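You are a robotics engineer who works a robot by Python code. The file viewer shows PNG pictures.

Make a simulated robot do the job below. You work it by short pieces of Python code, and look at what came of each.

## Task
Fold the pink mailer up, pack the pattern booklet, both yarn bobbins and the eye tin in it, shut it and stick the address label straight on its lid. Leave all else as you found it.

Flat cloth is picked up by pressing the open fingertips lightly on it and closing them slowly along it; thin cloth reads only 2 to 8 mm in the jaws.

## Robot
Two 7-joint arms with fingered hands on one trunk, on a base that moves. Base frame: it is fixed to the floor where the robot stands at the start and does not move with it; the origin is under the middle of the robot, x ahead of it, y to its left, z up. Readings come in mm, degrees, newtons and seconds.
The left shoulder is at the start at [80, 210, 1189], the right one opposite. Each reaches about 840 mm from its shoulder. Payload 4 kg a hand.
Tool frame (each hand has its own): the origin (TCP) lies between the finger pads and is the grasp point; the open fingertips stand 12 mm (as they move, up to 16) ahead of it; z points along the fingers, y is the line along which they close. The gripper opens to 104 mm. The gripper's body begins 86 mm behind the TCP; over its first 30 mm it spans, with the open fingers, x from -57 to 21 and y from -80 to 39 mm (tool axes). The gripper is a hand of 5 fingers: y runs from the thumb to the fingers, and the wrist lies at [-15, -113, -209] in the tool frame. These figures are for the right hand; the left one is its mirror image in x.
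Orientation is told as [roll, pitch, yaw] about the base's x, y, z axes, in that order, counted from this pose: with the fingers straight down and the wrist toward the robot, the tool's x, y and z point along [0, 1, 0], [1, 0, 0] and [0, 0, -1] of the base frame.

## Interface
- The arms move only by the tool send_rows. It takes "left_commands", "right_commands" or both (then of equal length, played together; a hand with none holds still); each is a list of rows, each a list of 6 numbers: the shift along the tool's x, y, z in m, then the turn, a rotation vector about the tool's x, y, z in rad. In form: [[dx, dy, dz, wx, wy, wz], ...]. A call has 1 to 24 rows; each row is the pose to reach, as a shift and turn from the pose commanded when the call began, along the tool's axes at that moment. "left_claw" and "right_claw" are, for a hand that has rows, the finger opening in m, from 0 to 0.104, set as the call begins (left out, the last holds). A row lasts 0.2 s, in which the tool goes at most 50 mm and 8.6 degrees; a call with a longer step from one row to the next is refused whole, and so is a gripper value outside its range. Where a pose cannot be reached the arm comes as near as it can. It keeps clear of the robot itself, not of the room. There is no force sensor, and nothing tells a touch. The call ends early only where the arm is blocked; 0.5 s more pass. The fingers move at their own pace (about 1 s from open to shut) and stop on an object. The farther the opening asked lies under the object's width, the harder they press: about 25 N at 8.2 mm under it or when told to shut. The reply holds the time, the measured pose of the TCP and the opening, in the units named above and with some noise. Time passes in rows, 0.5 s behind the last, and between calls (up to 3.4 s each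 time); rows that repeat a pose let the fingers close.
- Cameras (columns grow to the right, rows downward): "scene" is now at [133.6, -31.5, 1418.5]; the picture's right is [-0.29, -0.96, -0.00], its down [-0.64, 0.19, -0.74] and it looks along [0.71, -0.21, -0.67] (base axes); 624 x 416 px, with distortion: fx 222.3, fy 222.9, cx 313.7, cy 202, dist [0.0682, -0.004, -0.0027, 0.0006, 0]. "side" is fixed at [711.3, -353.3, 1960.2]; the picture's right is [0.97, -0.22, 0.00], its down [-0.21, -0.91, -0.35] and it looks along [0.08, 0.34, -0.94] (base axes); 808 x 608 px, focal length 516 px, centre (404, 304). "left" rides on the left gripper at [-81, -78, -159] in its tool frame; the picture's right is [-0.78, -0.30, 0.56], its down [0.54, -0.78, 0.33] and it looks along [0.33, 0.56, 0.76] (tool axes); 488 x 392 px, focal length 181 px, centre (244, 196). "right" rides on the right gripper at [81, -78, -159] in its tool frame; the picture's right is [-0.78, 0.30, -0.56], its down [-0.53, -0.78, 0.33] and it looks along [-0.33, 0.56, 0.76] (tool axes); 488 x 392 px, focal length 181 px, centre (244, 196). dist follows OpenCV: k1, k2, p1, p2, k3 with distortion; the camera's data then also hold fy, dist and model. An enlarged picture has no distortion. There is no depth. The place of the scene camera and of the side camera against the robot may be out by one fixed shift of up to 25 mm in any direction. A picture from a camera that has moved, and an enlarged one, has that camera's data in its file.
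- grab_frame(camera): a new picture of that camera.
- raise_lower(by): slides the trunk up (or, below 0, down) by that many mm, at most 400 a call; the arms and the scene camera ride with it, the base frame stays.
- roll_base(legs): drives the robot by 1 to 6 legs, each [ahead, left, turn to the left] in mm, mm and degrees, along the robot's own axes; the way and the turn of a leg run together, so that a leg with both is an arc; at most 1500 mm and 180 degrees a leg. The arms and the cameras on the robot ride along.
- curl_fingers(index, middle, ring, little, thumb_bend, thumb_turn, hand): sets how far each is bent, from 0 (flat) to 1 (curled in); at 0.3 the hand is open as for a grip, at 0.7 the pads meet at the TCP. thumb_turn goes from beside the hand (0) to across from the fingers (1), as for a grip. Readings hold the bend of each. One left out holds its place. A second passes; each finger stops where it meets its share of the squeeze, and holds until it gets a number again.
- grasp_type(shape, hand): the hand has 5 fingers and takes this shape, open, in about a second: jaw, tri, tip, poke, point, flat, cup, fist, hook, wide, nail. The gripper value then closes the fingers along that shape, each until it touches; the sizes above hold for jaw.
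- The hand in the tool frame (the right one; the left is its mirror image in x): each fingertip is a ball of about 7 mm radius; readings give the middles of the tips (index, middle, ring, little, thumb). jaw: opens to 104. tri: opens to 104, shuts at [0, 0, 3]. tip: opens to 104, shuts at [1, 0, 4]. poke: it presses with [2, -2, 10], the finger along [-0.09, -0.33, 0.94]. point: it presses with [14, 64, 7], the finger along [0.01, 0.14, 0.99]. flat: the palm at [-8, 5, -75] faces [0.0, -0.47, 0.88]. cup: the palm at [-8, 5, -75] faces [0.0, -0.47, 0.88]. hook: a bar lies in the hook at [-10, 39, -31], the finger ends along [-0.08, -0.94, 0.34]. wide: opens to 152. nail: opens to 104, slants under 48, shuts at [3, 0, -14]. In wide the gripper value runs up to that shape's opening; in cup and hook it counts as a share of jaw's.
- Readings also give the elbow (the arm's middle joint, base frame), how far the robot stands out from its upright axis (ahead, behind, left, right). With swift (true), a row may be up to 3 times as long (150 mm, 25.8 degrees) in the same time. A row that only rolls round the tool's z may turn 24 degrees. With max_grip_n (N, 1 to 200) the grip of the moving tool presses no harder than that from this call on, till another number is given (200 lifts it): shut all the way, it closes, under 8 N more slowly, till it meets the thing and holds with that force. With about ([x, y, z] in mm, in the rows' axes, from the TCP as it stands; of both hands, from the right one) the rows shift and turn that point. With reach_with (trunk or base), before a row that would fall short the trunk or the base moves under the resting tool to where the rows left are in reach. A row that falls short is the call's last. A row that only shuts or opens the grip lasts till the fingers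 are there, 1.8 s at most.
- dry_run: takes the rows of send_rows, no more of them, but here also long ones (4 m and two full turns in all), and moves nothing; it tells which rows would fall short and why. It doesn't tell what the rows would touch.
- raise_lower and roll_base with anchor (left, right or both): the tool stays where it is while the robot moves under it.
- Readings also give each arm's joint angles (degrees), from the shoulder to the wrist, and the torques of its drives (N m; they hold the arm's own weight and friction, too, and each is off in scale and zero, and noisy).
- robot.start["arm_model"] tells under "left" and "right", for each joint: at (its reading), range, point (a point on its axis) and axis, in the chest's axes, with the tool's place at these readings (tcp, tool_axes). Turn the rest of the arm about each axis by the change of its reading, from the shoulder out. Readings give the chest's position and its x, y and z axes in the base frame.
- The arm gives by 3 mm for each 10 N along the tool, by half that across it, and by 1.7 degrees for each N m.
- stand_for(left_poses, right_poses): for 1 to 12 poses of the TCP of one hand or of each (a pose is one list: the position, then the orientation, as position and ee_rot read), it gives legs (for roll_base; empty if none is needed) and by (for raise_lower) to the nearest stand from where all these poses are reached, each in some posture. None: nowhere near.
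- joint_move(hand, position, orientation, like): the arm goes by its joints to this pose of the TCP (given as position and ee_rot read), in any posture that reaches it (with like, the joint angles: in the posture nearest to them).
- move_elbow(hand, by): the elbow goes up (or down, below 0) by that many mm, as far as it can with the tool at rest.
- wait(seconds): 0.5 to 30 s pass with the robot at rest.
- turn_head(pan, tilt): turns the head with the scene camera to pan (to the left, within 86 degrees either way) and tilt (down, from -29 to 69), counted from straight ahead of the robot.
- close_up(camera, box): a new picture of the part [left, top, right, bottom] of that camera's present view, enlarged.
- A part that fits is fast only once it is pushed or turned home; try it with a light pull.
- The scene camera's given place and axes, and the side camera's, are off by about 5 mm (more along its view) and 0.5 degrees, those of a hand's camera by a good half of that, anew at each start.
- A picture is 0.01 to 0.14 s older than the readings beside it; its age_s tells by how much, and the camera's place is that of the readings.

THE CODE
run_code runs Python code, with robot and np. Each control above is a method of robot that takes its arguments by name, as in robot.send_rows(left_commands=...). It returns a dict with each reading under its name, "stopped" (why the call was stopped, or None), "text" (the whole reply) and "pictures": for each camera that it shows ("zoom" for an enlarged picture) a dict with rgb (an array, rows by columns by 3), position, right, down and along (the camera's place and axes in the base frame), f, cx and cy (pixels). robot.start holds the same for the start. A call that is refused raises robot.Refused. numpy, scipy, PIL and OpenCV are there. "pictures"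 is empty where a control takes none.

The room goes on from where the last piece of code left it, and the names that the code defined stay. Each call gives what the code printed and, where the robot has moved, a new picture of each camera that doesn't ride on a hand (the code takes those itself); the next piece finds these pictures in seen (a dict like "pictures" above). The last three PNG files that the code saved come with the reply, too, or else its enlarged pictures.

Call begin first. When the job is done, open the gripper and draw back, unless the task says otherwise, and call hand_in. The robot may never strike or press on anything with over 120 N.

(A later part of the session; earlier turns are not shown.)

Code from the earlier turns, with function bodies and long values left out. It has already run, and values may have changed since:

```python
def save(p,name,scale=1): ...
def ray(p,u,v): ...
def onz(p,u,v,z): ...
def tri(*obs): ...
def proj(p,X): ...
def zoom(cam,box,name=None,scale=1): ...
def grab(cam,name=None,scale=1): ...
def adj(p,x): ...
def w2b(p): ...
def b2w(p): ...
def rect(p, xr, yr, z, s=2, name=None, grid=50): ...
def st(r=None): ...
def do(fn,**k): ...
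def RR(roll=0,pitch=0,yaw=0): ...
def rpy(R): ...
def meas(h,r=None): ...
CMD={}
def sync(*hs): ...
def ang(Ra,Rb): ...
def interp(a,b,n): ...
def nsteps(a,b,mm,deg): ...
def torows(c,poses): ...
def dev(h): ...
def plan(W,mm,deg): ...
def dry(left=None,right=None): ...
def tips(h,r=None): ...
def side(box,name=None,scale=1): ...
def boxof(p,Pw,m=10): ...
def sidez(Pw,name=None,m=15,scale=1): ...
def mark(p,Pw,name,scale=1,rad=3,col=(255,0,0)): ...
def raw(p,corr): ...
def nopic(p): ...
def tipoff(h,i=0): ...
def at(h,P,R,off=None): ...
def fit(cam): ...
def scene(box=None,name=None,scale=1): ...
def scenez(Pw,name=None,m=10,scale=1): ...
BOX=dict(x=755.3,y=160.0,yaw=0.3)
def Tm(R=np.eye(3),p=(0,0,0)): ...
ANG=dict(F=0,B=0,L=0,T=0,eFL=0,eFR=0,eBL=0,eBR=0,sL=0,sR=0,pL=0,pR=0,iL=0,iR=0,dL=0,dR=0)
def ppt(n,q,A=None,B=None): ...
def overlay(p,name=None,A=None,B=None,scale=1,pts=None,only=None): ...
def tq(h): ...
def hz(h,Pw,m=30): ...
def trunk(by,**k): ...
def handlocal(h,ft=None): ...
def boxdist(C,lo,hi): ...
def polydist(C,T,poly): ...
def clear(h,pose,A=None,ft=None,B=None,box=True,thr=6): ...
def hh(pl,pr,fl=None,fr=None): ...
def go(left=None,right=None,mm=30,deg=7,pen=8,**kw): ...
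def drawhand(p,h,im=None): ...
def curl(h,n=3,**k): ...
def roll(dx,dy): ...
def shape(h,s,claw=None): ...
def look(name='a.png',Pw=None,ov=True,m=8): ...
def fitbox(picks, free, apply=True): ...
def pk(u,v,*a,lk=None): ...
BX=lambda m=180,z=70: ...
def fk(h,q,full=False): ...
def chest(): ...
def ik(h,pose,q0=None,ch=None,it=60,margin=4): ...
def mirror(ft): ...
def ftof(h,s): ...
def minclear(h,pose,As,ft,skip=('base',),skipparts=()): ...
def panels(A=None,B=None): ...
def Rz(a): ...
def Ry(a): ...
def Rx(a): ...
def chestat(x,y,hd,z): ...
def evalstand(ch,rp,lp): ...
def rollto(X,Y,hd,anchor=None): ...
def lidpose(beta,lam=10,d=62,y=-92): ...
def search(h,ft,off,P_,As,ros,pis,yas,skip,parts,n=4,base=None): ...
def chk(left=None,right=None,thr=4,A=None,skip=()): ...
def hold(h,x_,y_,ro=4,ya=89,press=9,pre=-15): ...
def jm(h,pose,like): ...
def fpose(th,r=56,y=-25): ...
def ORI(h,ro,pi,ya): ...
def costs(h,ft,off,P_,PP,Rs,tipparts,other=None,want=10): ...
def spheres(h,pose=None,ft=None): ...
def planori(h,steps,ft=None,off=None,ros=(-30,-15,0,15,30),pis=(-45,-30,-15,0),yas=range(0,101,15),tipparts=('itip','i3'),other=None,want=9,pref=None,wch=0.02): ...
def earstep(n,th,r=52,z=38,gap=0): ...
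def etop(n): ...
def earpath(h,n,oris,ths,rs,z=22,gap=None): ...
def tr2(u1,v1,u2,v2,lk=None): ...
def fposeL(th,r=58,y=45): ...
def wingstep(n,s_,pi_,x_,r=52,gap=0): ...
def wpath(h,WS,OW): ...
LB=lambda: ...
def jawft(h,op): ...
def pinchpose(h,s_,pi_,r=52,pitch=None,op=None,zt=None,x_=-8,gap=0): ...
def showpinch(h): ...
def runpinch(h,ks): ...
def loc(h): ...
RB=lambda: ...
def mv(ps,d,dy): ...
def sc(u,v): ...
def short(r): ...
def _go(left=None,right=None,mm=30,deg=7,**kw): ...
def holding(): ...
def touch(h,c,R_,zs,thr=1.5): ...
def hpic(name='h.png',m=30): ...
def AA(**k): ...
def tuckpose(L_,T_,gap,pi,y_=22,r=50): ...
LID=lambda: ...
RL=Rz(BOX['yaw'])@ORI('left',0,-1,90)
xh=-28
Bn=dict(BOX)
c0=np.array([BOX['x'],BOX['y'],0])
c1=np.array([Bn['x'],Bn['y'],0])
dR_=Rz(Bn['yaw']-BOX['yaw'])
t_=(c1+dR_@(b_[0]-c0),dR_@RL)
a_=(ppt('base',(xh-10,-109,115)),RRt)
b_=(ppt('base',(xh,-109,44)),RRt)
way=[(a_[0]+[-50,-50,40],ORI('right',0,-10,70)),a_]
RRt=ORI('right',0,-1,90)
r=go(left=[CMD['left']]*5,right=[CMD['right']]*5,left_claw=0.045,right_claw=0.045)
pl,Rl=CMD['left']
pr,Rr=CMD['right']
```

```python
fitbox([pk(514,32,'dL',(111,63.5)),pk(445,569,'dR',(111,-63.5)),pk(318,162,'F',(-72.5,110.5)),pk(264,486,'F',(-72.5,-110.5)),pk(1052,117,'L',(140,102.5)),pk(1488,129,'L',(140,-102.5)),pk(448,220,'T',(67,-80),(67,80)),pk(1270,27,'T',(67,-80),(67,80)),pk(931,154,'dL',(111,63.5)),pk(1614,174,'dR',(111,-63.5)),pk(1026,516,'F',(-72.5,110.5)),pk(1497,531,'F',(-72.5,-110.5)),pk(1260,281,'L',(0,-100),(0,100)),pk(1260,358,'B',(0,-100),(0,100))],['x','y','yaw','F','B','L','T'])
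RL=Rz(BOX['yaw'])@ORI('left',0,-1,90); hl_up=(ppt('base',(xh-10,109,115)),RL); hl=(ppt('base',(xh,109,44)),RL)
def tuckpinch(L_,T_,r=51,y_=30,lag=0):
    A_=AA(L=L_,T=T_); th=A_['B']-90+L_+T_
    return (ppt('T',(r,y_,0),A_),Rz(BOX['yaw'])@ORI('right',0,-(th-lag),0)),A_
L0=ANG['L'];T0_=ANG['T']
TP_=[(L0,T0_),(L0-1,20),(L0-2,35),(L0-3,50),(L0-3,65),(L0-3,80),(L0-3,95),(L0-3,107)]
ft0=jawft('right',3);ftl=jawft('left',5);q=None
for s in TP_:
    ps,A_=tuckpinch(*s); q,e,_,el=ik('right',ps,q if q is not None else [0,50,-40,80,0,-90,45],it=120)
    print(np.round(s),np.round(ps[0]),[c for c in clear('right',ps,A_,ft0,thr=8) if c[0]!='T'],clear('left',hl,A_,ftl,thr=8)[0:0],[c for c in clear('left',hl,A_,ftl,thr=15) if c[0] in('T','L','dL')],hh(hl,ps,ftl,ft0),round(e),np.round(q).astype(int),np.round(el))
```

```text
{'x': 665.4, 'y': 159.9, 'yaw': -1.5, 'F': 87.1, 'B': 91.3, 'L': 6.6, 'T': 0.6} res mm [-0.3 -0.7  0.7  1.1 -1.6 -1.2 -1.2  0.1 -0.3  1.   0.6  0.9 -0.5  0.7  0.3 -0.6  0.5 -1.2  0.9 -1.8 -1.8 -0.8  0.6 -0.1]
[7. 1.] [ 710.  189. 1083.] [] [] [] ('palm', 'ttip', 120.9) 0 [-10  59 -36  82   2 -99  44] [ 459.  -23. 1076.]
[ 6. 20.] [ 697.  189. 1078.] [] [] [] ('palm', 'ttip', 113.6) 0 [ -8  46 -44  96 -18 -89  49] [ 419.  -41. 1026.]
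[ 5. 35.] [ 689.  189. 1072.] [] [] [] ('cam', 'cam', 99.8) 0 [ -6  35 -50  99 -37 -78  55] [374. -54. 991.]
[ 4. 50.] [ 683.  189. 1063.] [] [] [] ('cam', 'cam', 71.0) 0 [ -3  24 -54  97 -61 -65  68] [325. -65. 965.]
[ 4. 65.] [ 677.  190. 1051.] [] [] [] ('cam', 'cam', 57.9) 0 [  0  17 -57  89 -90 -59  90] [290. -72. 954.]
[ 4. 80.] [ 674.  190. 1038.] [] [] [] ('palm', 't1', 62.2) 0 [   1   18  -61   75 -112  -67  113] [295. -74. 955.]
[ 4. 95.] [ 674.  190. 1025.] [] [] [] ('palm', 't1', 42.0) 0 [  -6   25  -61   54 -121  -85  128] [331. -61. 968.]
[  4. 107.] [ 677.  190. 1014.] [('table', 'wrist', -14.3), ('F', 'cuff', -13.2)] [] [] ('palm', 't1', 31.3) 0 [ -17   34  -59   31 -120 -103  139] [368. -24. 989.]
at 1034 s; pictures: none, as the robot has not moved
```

```python
TP_=[(L0,T0_,0),(L0-2,20,0),(L0-3,35,3),(L0-5,50,6),(L0-6,65,10),(L0-6,80,15),(L0-6,95,20),(L0-6,107,24)]
q=None
for s in TP_:
    ps,A_=tuckpinch(s[0],s[1],lag=s[2]); q,e,_,el=ik('right',ps,q if q is not None else [0,50,-40,80,0,-90,45],it=120)
    print(np.round(s),np.round(ps[0]),clear('right',ps,A_,ft0,thr=8),hh(hl,ps,ftl,ft0),round(e),np.round(q).astype(int))
chk(left=[hl_up,hl])
go(left=hl_up,mm=25); go(left=hl,mm=12)
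r=go(left=[hl]*7,left_claw=0.0,max_grip_n=15); print(r['left_fingertips'])
ps0=tuckpinch(L0,T0_)[0]
wayR=[(np.array([620,-10,1120.]),ORI('right',0,-15,45)),(ps0[0]+[-30,-30,65],ORI('right',0,-12,5)),(ps0[0]-45*ps0[1][:,2],ps0[1]),ps0]
chk(right=wayR); dry(right=wayR)
go(right=wayR[:3],mm=25,right_claw=0.035); go(right=ps0,mm=10)
look('a.png',LID())
```

```text
[7. 1. 0.] [ 710.  189. 1083.] [('T', 'itip', 0.2)] ('palm', 'ttip', 120.9) 0 [-10  59 -36  82   2 -99  44]
[ 5. 20.  0.] [ 700.  189. 1079.] [('T', 'itip', 0.2)] ('palm', 'ttip', 114.5) 0 [ -8  47 -44  95 -16 -89  49]
[ 4. 35.  3.] [ 692.  189. 1072.] [('T', 'itip', -0.0)] ('palm', 'ttip', 107.5) 0 [ -7  38 -47  99 -32 -81  53]
[ 2. 50.  6.] [ 689.  189. 1064.] [('T', 'itip', -0.3)] ('cam', 'cam', 82.8) 0 [ -6  29 -50  99 -48 -71  59]
[ 1. 65. 10.] [ 685.  189. 1054.] [('T', 'itip', -0.6)] ('cam', 'cam', 63.1) 0 [ -5  22 -51  95 -66 -61  71]
[ 1. 80. 15.] [ 681.  189. 1041.] [('T', 'itip', -1.1)] ('cam', 'cam', 55.6) 0 [ -3  17 -52  89 -87 -57  88]
[ 1. 95. 20.] [ 681.  189. 1028.] [('T', 'itip', -1.7)] ('palm', 't1', 59.7) 0 [  -2   16  -54   79 -106  -60  106]
[  1. 107.  24.] [ 683.  189. 1017.] [('T', 'itip', -2.2)] ('palm', 't1', 46.6) 0 [  -3   18  -56   69 -115  -68  118]
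chk {} hands ('m1', 'm1', 245.9)
left at [632.4 272.8 934.9] rpy [ -0.1  -1.  -91.3] dev [ 2.   2.9 -1.4] [0.  0.1 0.2] grip 43.3 q [ 35  52 -58  76  79 -90 -64]
left at [641.6 271.1 863.6] rpy [ -0.2  -1.  -91.3] dev [ 1.2  1.5 -1.7] [0.  0.2 0.2] grip 43.3 q [ 33  48 -59  66  76 -83 -73]
left at [641.3 271.  864.1] rpy [ -0.2  -0.9 -91.6] dev [ 1.   1.4 -1.2] [ 0.1  0.2 -0.1] grip 2.5 q [ 33  48 -59  67  76 -83 -73]
[[-4.8, 7.2, 4.0], [10.9, 7.3, 3.5], [27.2, 5.8, 1.0], [42.0, 5.0, -12.6], [-1.3, -11.8, 3.4]]
chk {} hands ('palm', 'ttip', 116.0)
every row is in reach
right fingertips at the last pose, as now bent (base frame): [[764.0, -29.0, 1084.0], [758.0, -45.0, 1084.0], [753.0, -60.0, 1088.0], [748.0, -76.0, 1100.0], [705.0, -16.0, 1076.0]]
right at [ 700.8  190.3 1128.8] rpy [-0.1 -8.4 -1.5] dev [-2.3  1.4  1.4] [-0.1  0.1  0. ] grip 35.2 q [   0   77  -57   84   26 -101   59]
right at [ 708.1  189.  1083.4] rpy [ 0.  -8.5 -1.5] dev [-1.6  0.3  0.5] [-0. -0.  0.] grip 35.2 q [  2  72 -61  83  23 -96  60]
at 1046 s; pictures: scene, side, a.png
```

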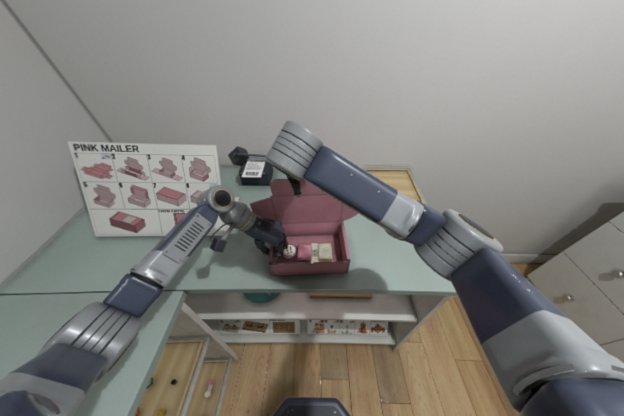

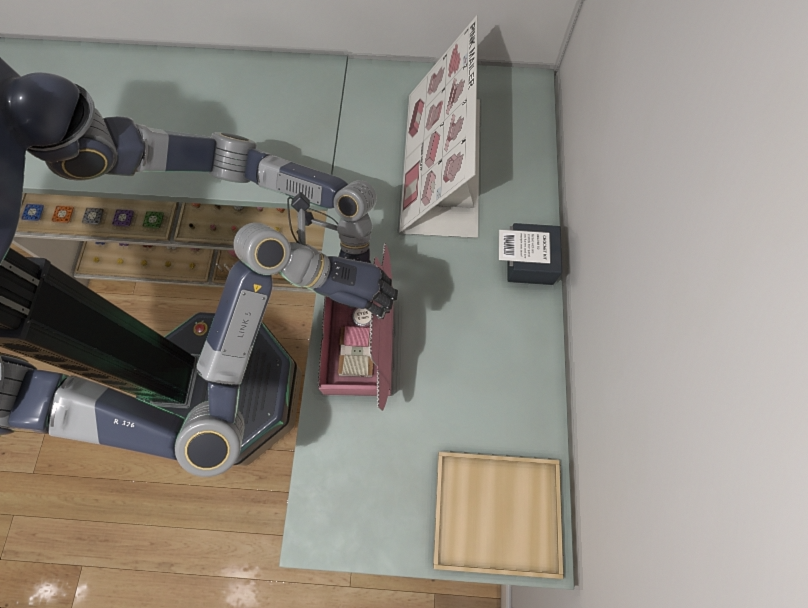

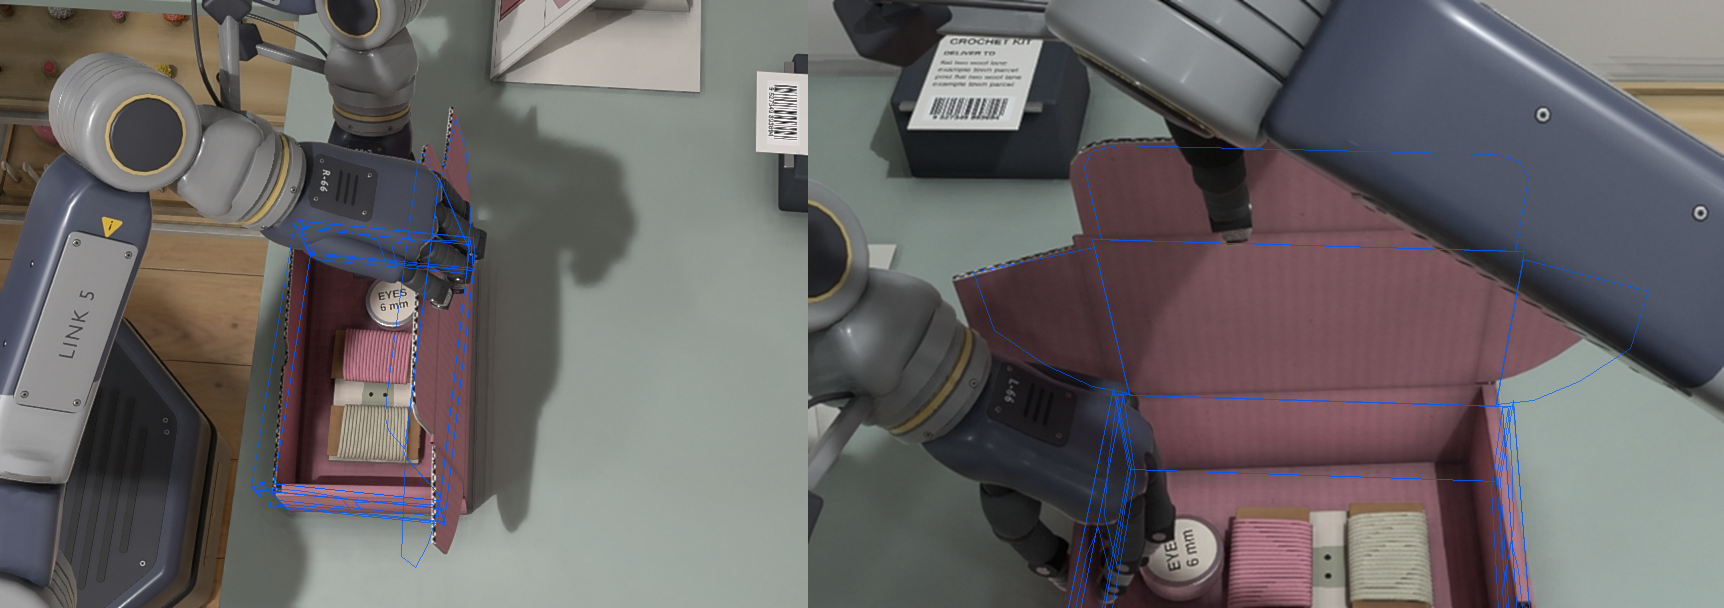

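```python
fitbox([pk(451,108,'dL',(111,63.5)),pk(433,545,'dR',(111,-63.5)),pk(276,490,'F',(-72.5,-110.5)),pk(285,360,'F',(-72.5,-110),(-72.5,110)),pk(433,437,'L',(140,-102.5)),pk(1075,237,'L',(140,102.5)),pk(414,350,'T',(67,-80),(67,80)),pk(1130,141,'T',(67,-80),(67,80)),pk(954,279,'dL',(111,63.5)),pk(1260,389,'L',(0,-100),(0,100)),pk(1460,384,'L',(0,-100),(0,100)),pk(1160,470,'B',(0,-100),(0,100)),pk(1436,463,'B',(0,-104))],['x','y','yaw','roll','z','L','T'])
look('a.png')
```

```text
{'x': 674.5, 'y': 174.7, 'yaw': 3.6, 'roll': 2.7, 'z': 818.4, 'L': 7.2, 'T': -0.5} res mm [-2.3 -4.3  3.2 -0.5  2.4 -3.8 -1.1 -0.9  5.9 -1.5  0.8 -0.5  0.6 -3.5 -1.8  1.4  3.3 -1.5  7.8  0.6]
at 1046 s; pictures: a.png
```

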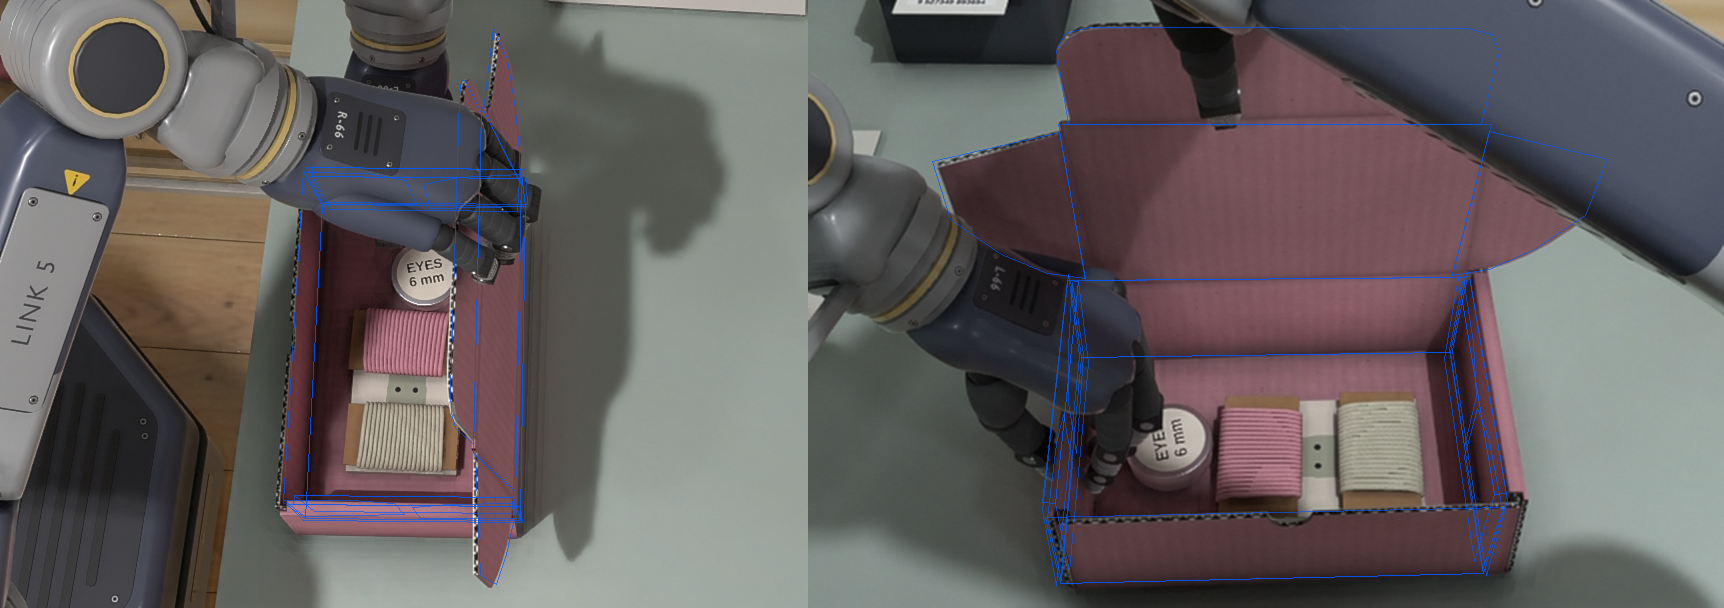

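```python
BOX.update(z=821.3,roll=0)
fitbox([pk(279,508,'F',(-72.5,-110.5)),pk(292,300,'F',(-72.5,-110),(-72.5,110)),pk(1056,519,'F',(-72.5,110.5)),pk(1514,505,'F',(-72.5,-110.5)),pk(1069,586,'F',(0,110.5,-1.2)),pk(1512,569,'F',(0,-110.5,-1.2)),pk(1250,356,'B',(0,-100),(0,100)),pk(1440,353,'B',(0,-100),(0,100))],['x','y','yaw','F'])
look('a.png')
a=scenez(np.array([ppt('base',(-80,-125,0)),ppt('base',(80,-70,110)),ppt('base',(-80,-70,0))]),'c.png',3,2)
```

```text
{'x': 672.9, 'y': 165.5, 'yaw': 3.0, 'F': 87.7} res mm [-1.2 -0.3 -0.9 -0.1  0.1  1.8 -0.8  3.9  1.3 -5.4  2.3 -0.5 -2.3]
at 1046 s; pictures: a.png, c.png
```

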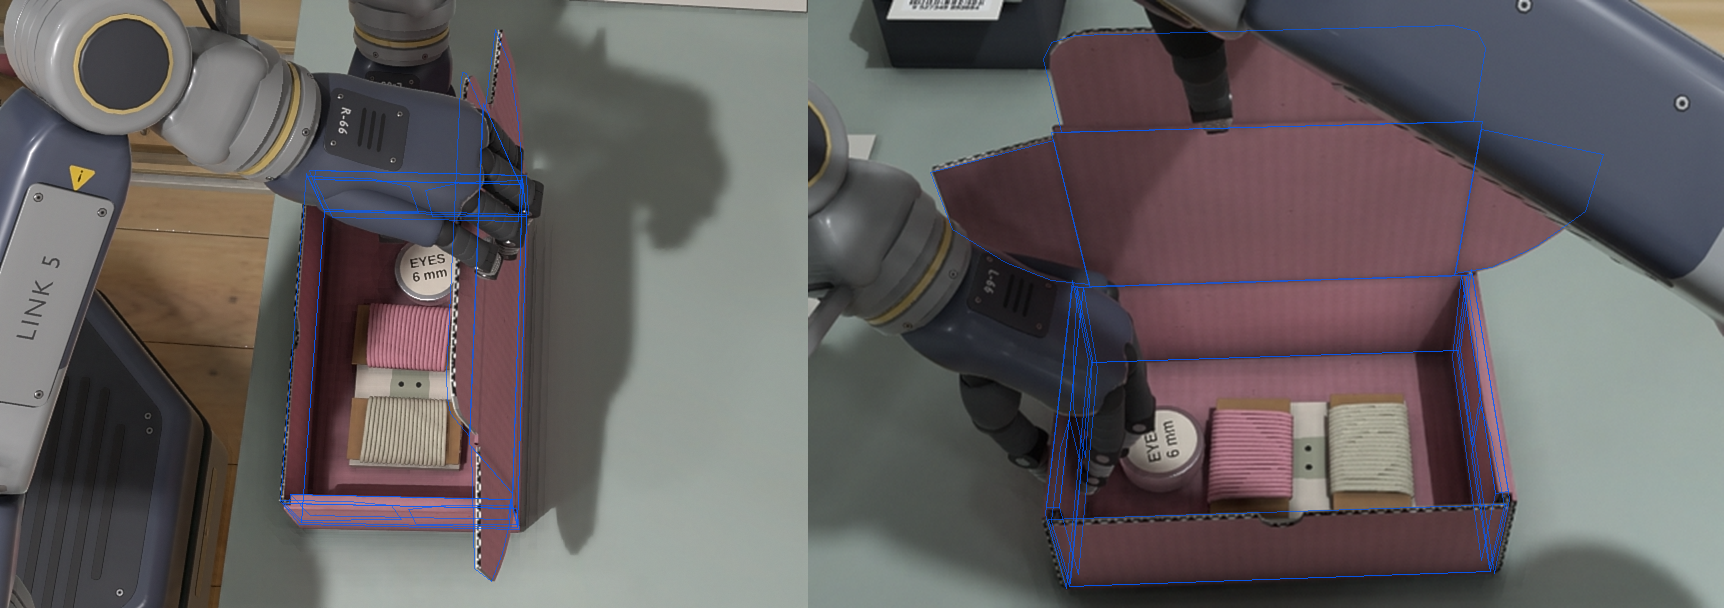

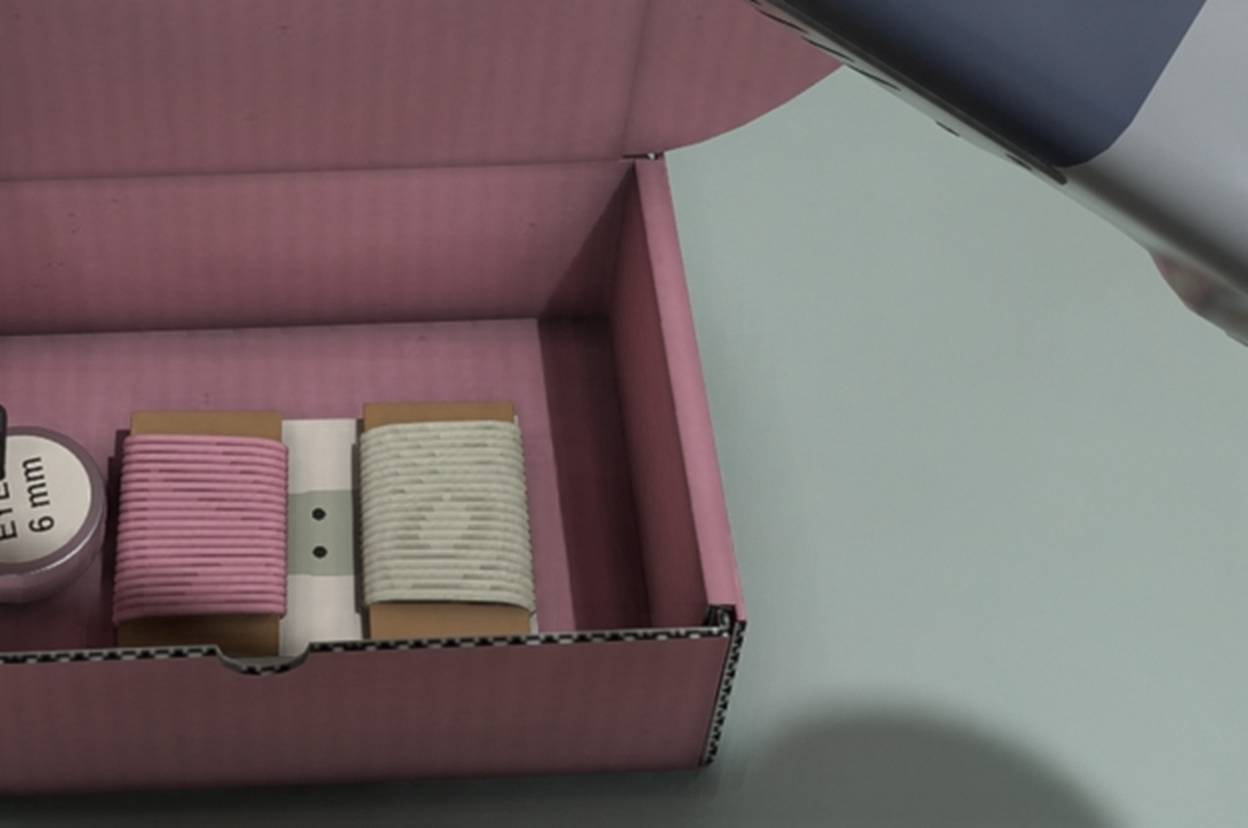

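```python
ANG.update(L=6.2,T=0); L0=6.2
ps0=tuckpinch(L0,0)[0]; go(right=ps0,mm=6)
r=go(right=[ps0]*7,right_claw=0.0,max_grip_n=22); print(r['right_fingertips'])
TP_=[(L0,0,0),(L0-2,20,0),(L0-3,35,3),(L0-5,50,6),(L0-6,65,10),(L0-6,80,15),(L0-6,95,20),(L0-6,107,24)]
PT=[tuckpinch(s[0],s[1],lag=s[2])[0] for s in TP_]
r=go(right=PT[1:4],mm=4,deg=3); print(r['right_fingertips'],dev('left'))
ANG.update(L=TP_[3][0],T=TP_[3][1])
look('a.png')
```

```text
right at [ 716.2  199.3 1084.7] rpy [-0.1 -7.5  3. ] dev [-0.2  1.5  1.6] [-0.1  0.   0. ] grip 35.2 q [  2  73 -60  80  26 -93  56]
right at [ 716.8  199.1 1083.3] rpy [-0.1 -7.5  3.1] dev [0.4 1.3 0.2] [-0.1  0.   0.1] grip 0.0 q [  2  72 -60  81  26 -92  56]
[[4.3, 4.1, 3.8], [-9.1, 4.6, 3.1], [-27.1, 3.8, 0.3], [-43.5, 3.2, -12.8], [0.1, -9.4, 2.3]]
right at [ 690.5  197.1 1072.1] rpy [ -0.8 -47.2   4.1] dev [-4.3  0.4  7.4] [-0.5 -0.7  0.6] grip 0.0 q [ 12  57 -87 100 -25 -83  81]
[[6.4, 4.0, 4.5], [-11.0, 5.0, 2.8], [-27.2, 3.7, 1.4], [-42.7, 5.4, -11.7], [0.0, -8.2, 2.3]] (array([0.83, 1.51, 0.6 ]), array([ 0.21,  0.19, -0.06]))
at 1053 s; pictures: scene, side, a.png
```

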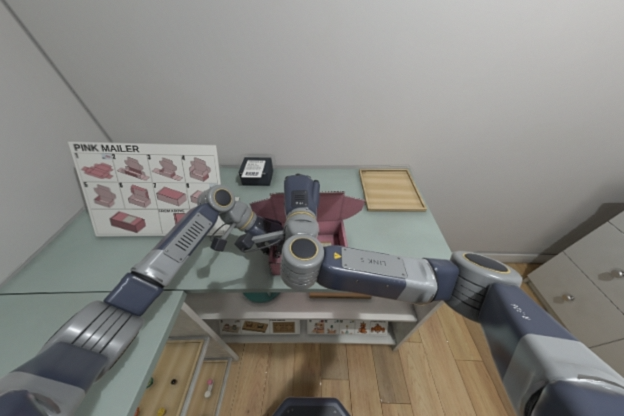

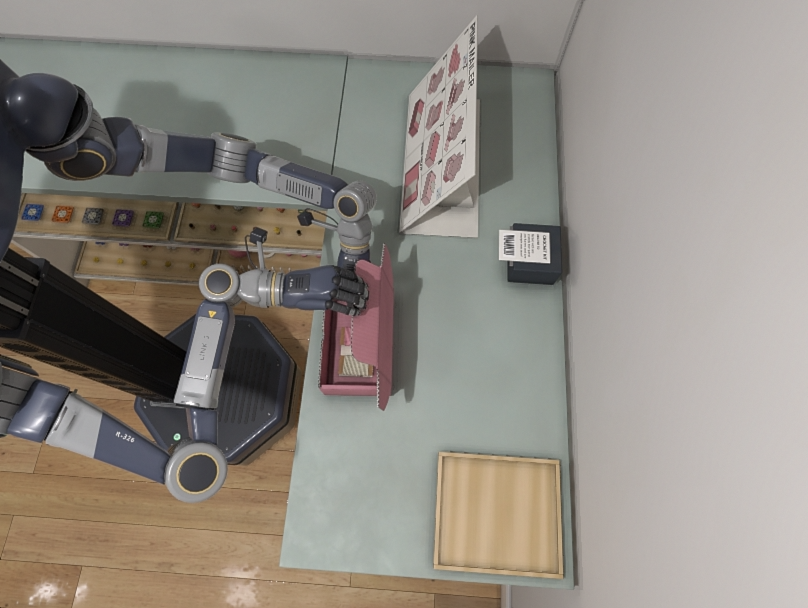

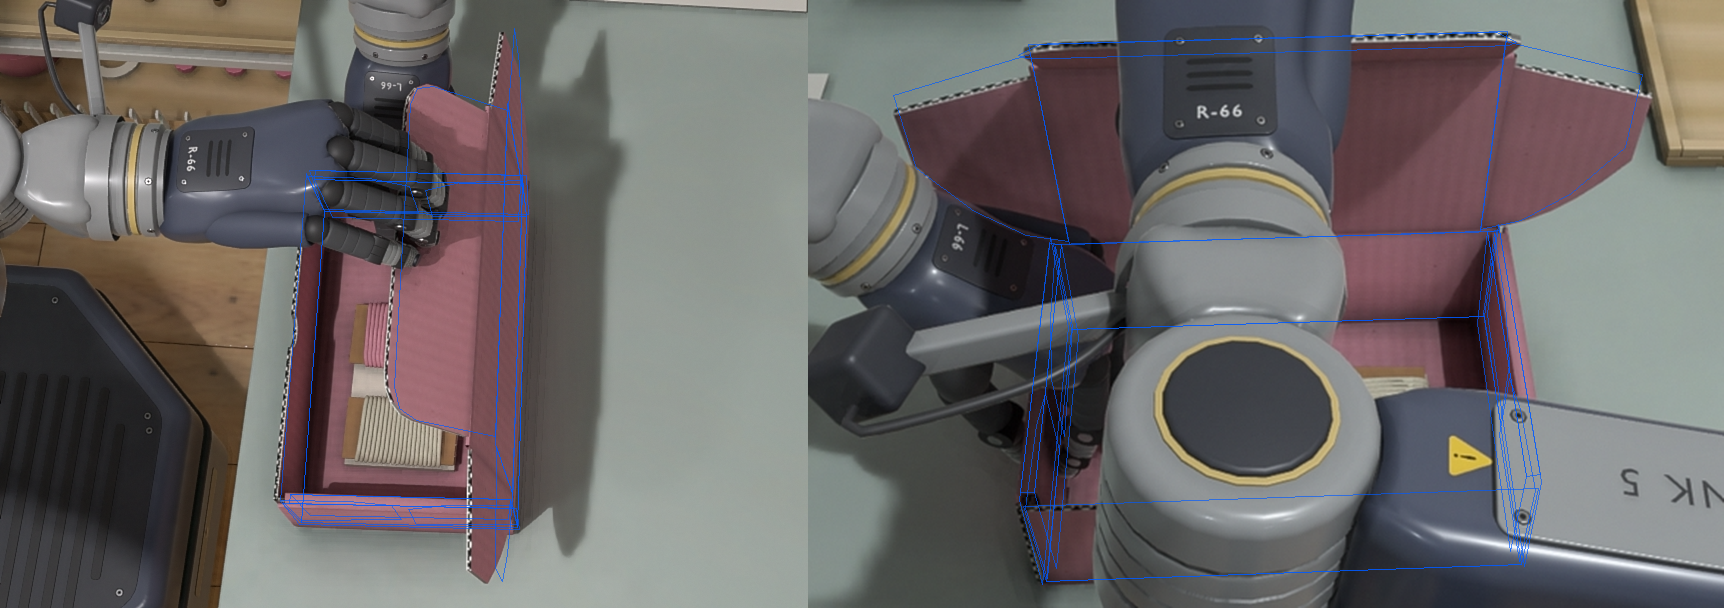

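```python
r=go(right=PT[4:7],mm=4,deg=3); print(r['right_fingertips'],dev('left'))
ANG.update(L=TP_[6][0],T=TP_[6][1])
look('a.png')
```

```text
right at [ 684.6  196.1 1032.5] rpy [ -0.9 -76.9   4. ] dev [-2.5 -0.2  4.5] [-0.2 -0.4  0.2] grip 0.0 q [  11   50 -107   81  -66  -89  111]
[[7.2, 5.7, 3.7], [-11.0, 5.0, 2.8], [-27.2, 3.7, 1.4], [-42.8, 1.5, -13.8], [0.5, -8.1, 2.4]] (array([0.92, 1.23, 0.6 ]), array([0.11, 0.2 , 0.04]))
at 1056 s; pictures: scene, side, a.png
```

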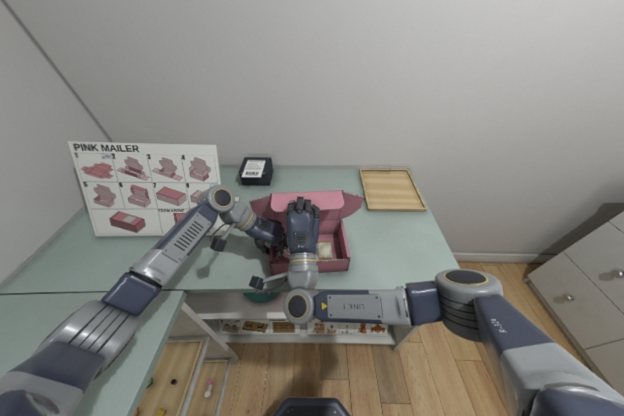

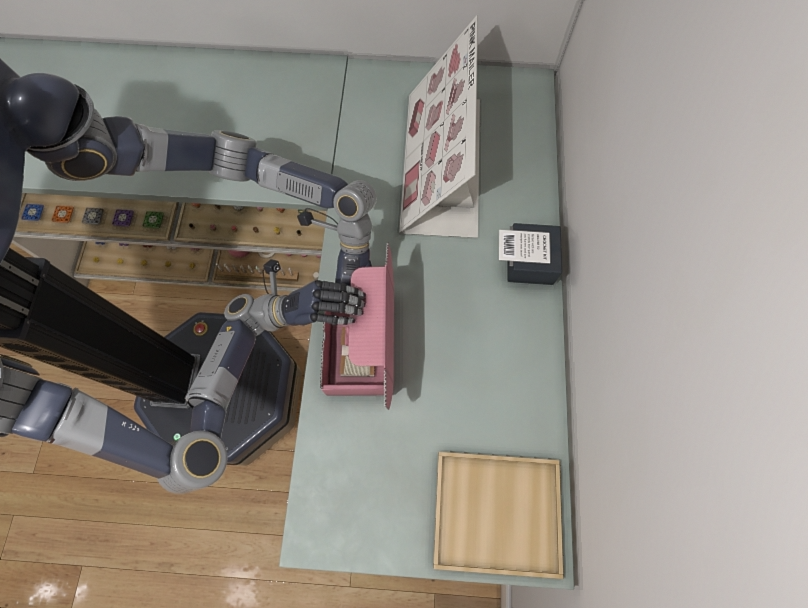

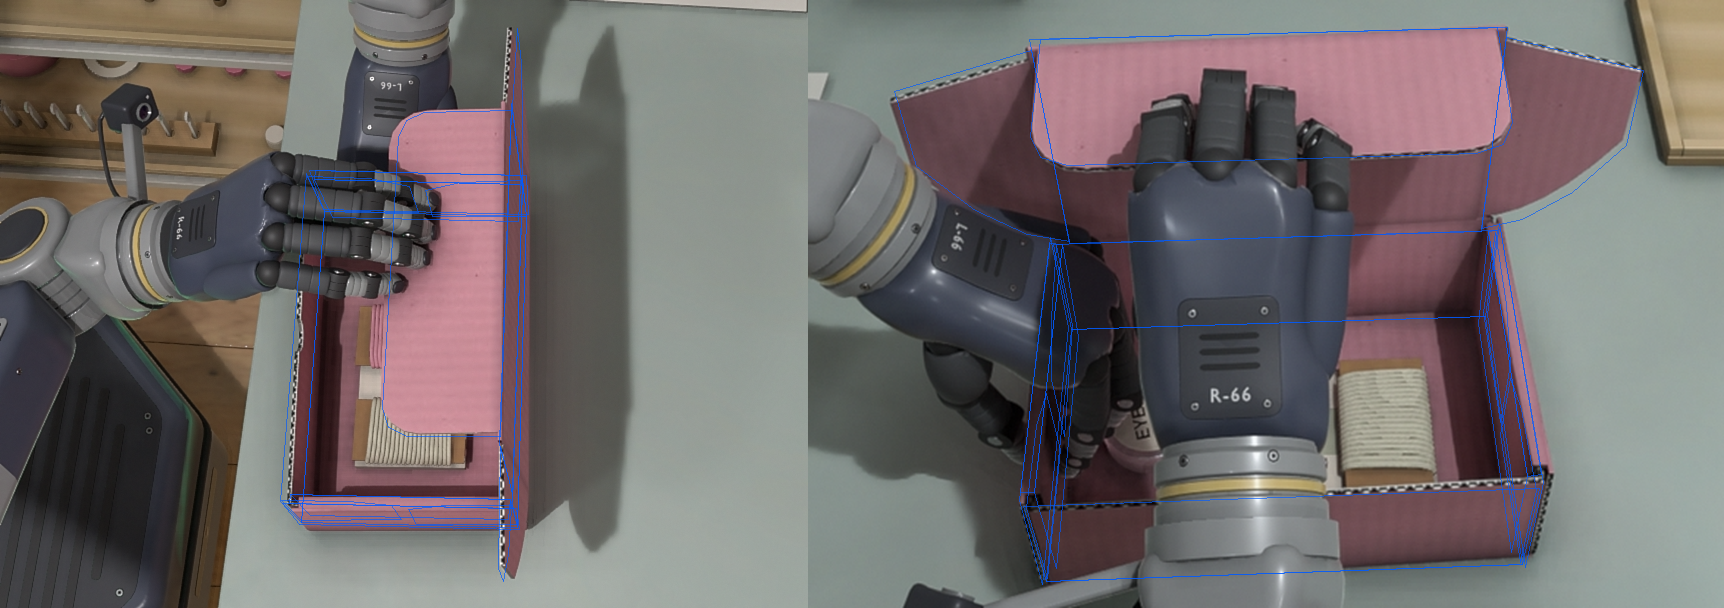

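```python
BOX['yaw']=4.2;BOX['x']+=2.5
ps=tuckpinch(0.5,110,lag=26)[0]; dry(right=[ps])
r=go(right=ps,mm=3,deg=2); ANG.update(L=1,T=106)
look('a.png')
back=[tuckpinch(1,95,lag=20)[0],tuckpinch(3,80,lag=15)[0],tuckpinch(4,73,lag=12)[0]]
r=go(right=back,mm=4,deg=3)
r=go(right=[back[-1]]*4,right_claw=0.035)
p,R=CMD['right']; go(right=[(p-45*R[:,2],R),(p-75*R[:,2]+[0,-60,10],R)],mm=15)
ANG.update(L=5,T=72)
look('b.png')
```

```text
every row is in reach
right fingertips at the last pose, as now bent (base frame): [[724.0, -6.0, 1020.0], [719.0, -24.0, 1020.0], [714.0, -39.0, 1019.0], [696.0, -51.0, 1017.0], [720.0, -12.0, 1007.0]]
right at [ 689.6  196.9 1020.9] rpy [ -2.8 -86.9   7.2] dev [-2.   0.1  6.1] [-0.1 -1.1  0.2] grip 0.0 q [   7   48 -109   69  -74  -93  122]
right at [ 679.9  197.9 1044.8] rpy [ -0.5 -66.6   5. ] dev [-0.5  2.   1.3] [-0.2 -0.3  0.3] grip 0.0 q [  15   52 -104   92  -55  -84  101]
right at [ 680.   197.7 1044.9] rpy [  0.1 -66.5   4.3] dev [-0.4  1.7  1.4] [ 0.1 -0.2  0.2] grip 35.0 q [  15   51 -104   92  -55  -84  101]
right at [ 611.   133.5 1083.3] rpy [  0.2 -66.5   4.3] dev [-0.9  2.5 -0.4] [ 0.1 -0.2  0.3] grip 35.0 q [  32   53 -117  115  -58  -91   94]
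at 1064 s; pictures: scene, side, a.png, b.png
```

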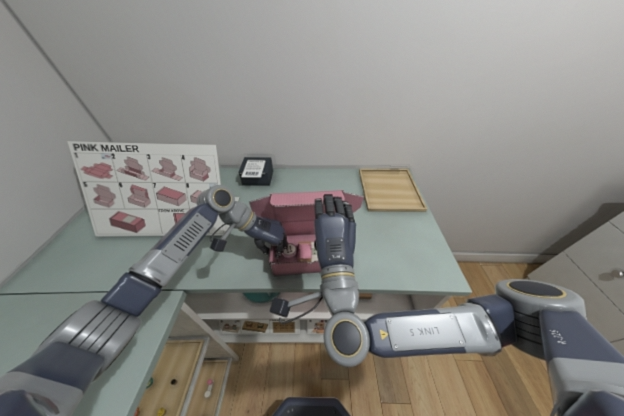

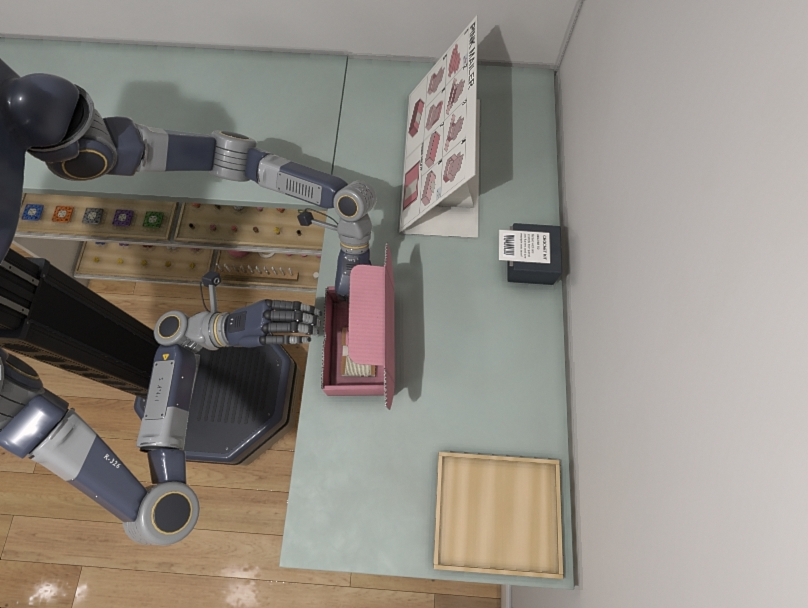

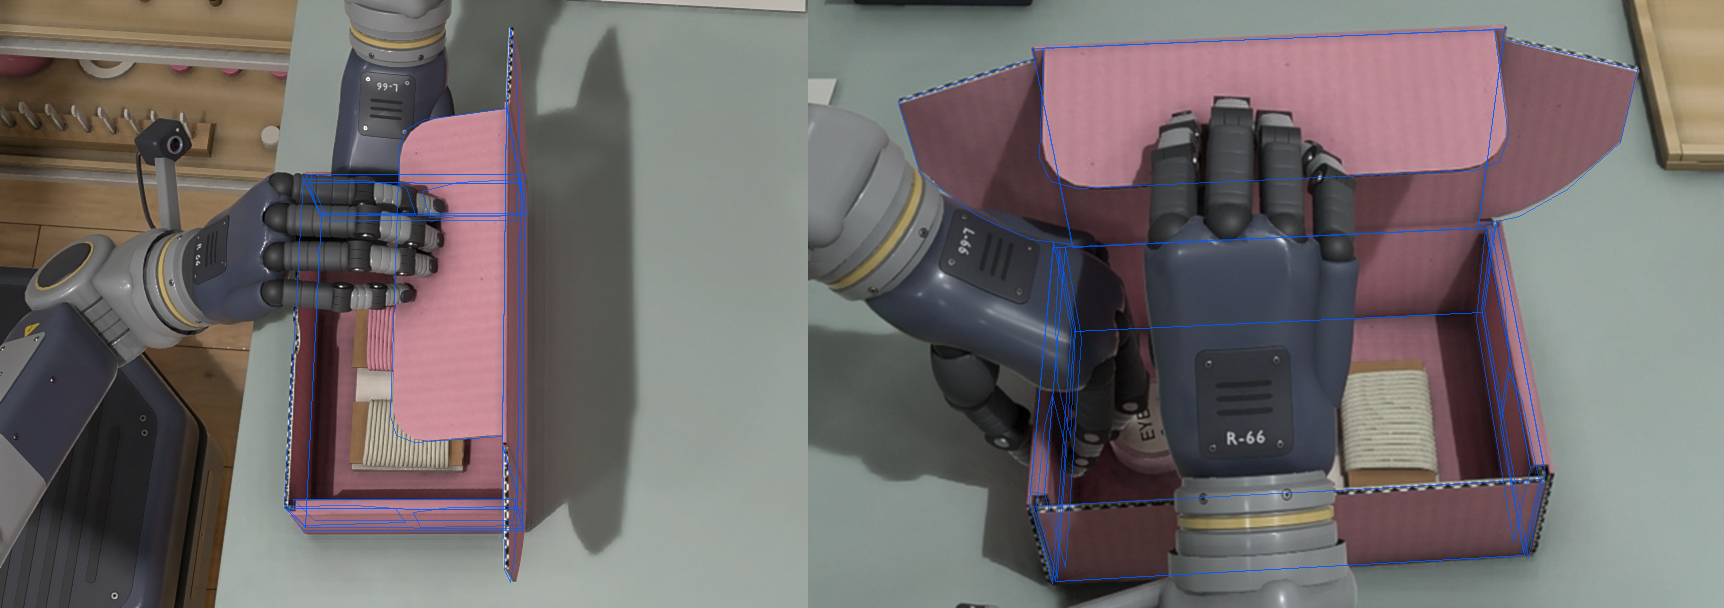

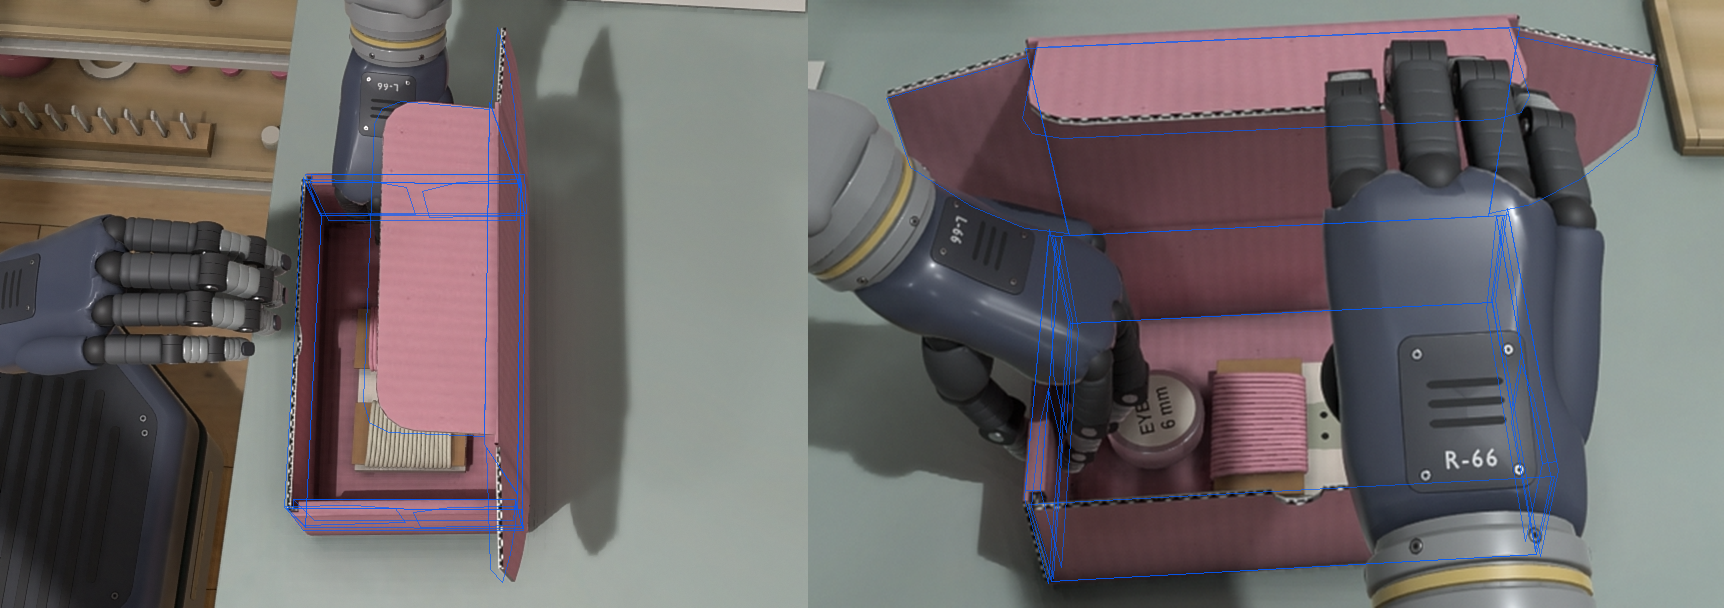

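```python
go(right=[(np.array([580,20,1070.]),ORI('right',20,-45,5)),(np.array([570,-60,1030.]),ORI('right',50,-20,0))],mm=25)
r=go(left=[CMD['left']]*5,left_claw=0.04)
pl,Rl=CMD['left']
wl=[(pl+[-5,3,40],Rl),(pl+[-20,30,75],Rl),(pl+[-70,110,110],Rl)]
chk(left=wl); go(left=wl,mm=20)
look('b.png')
```

```text
right at [ 568.7  -57.7 1029.5] rpy [ 50.1 -20.3  -0.1] dev [-1.3  2.3 -0.5] [ 0.1 -0.3 -0.1] grip 35.0 q [ 100   73 -112  112  -36   20  145]
left at [641.1 268.7 864.5] rpy [ -0.2  -0.9 -91.4] dev [ 0.7 -0.9 -0.8] [0.1 0.2 0.1] grip 39.5 q [ 33  48 -60  66  76 -83 -73]
chk {} hands ('palm', 'itip', 291.2)
left at [569.4 380.7 973.6] rpy [ -0.2  -1.  -91.5] dev [-1.   1.1 -1.7] [0.  0.2 0. ] grip 39.5 q [  56   52  -58   88   85 -103  -68]
at 1073 s; pictures: scene, side, b.png
```

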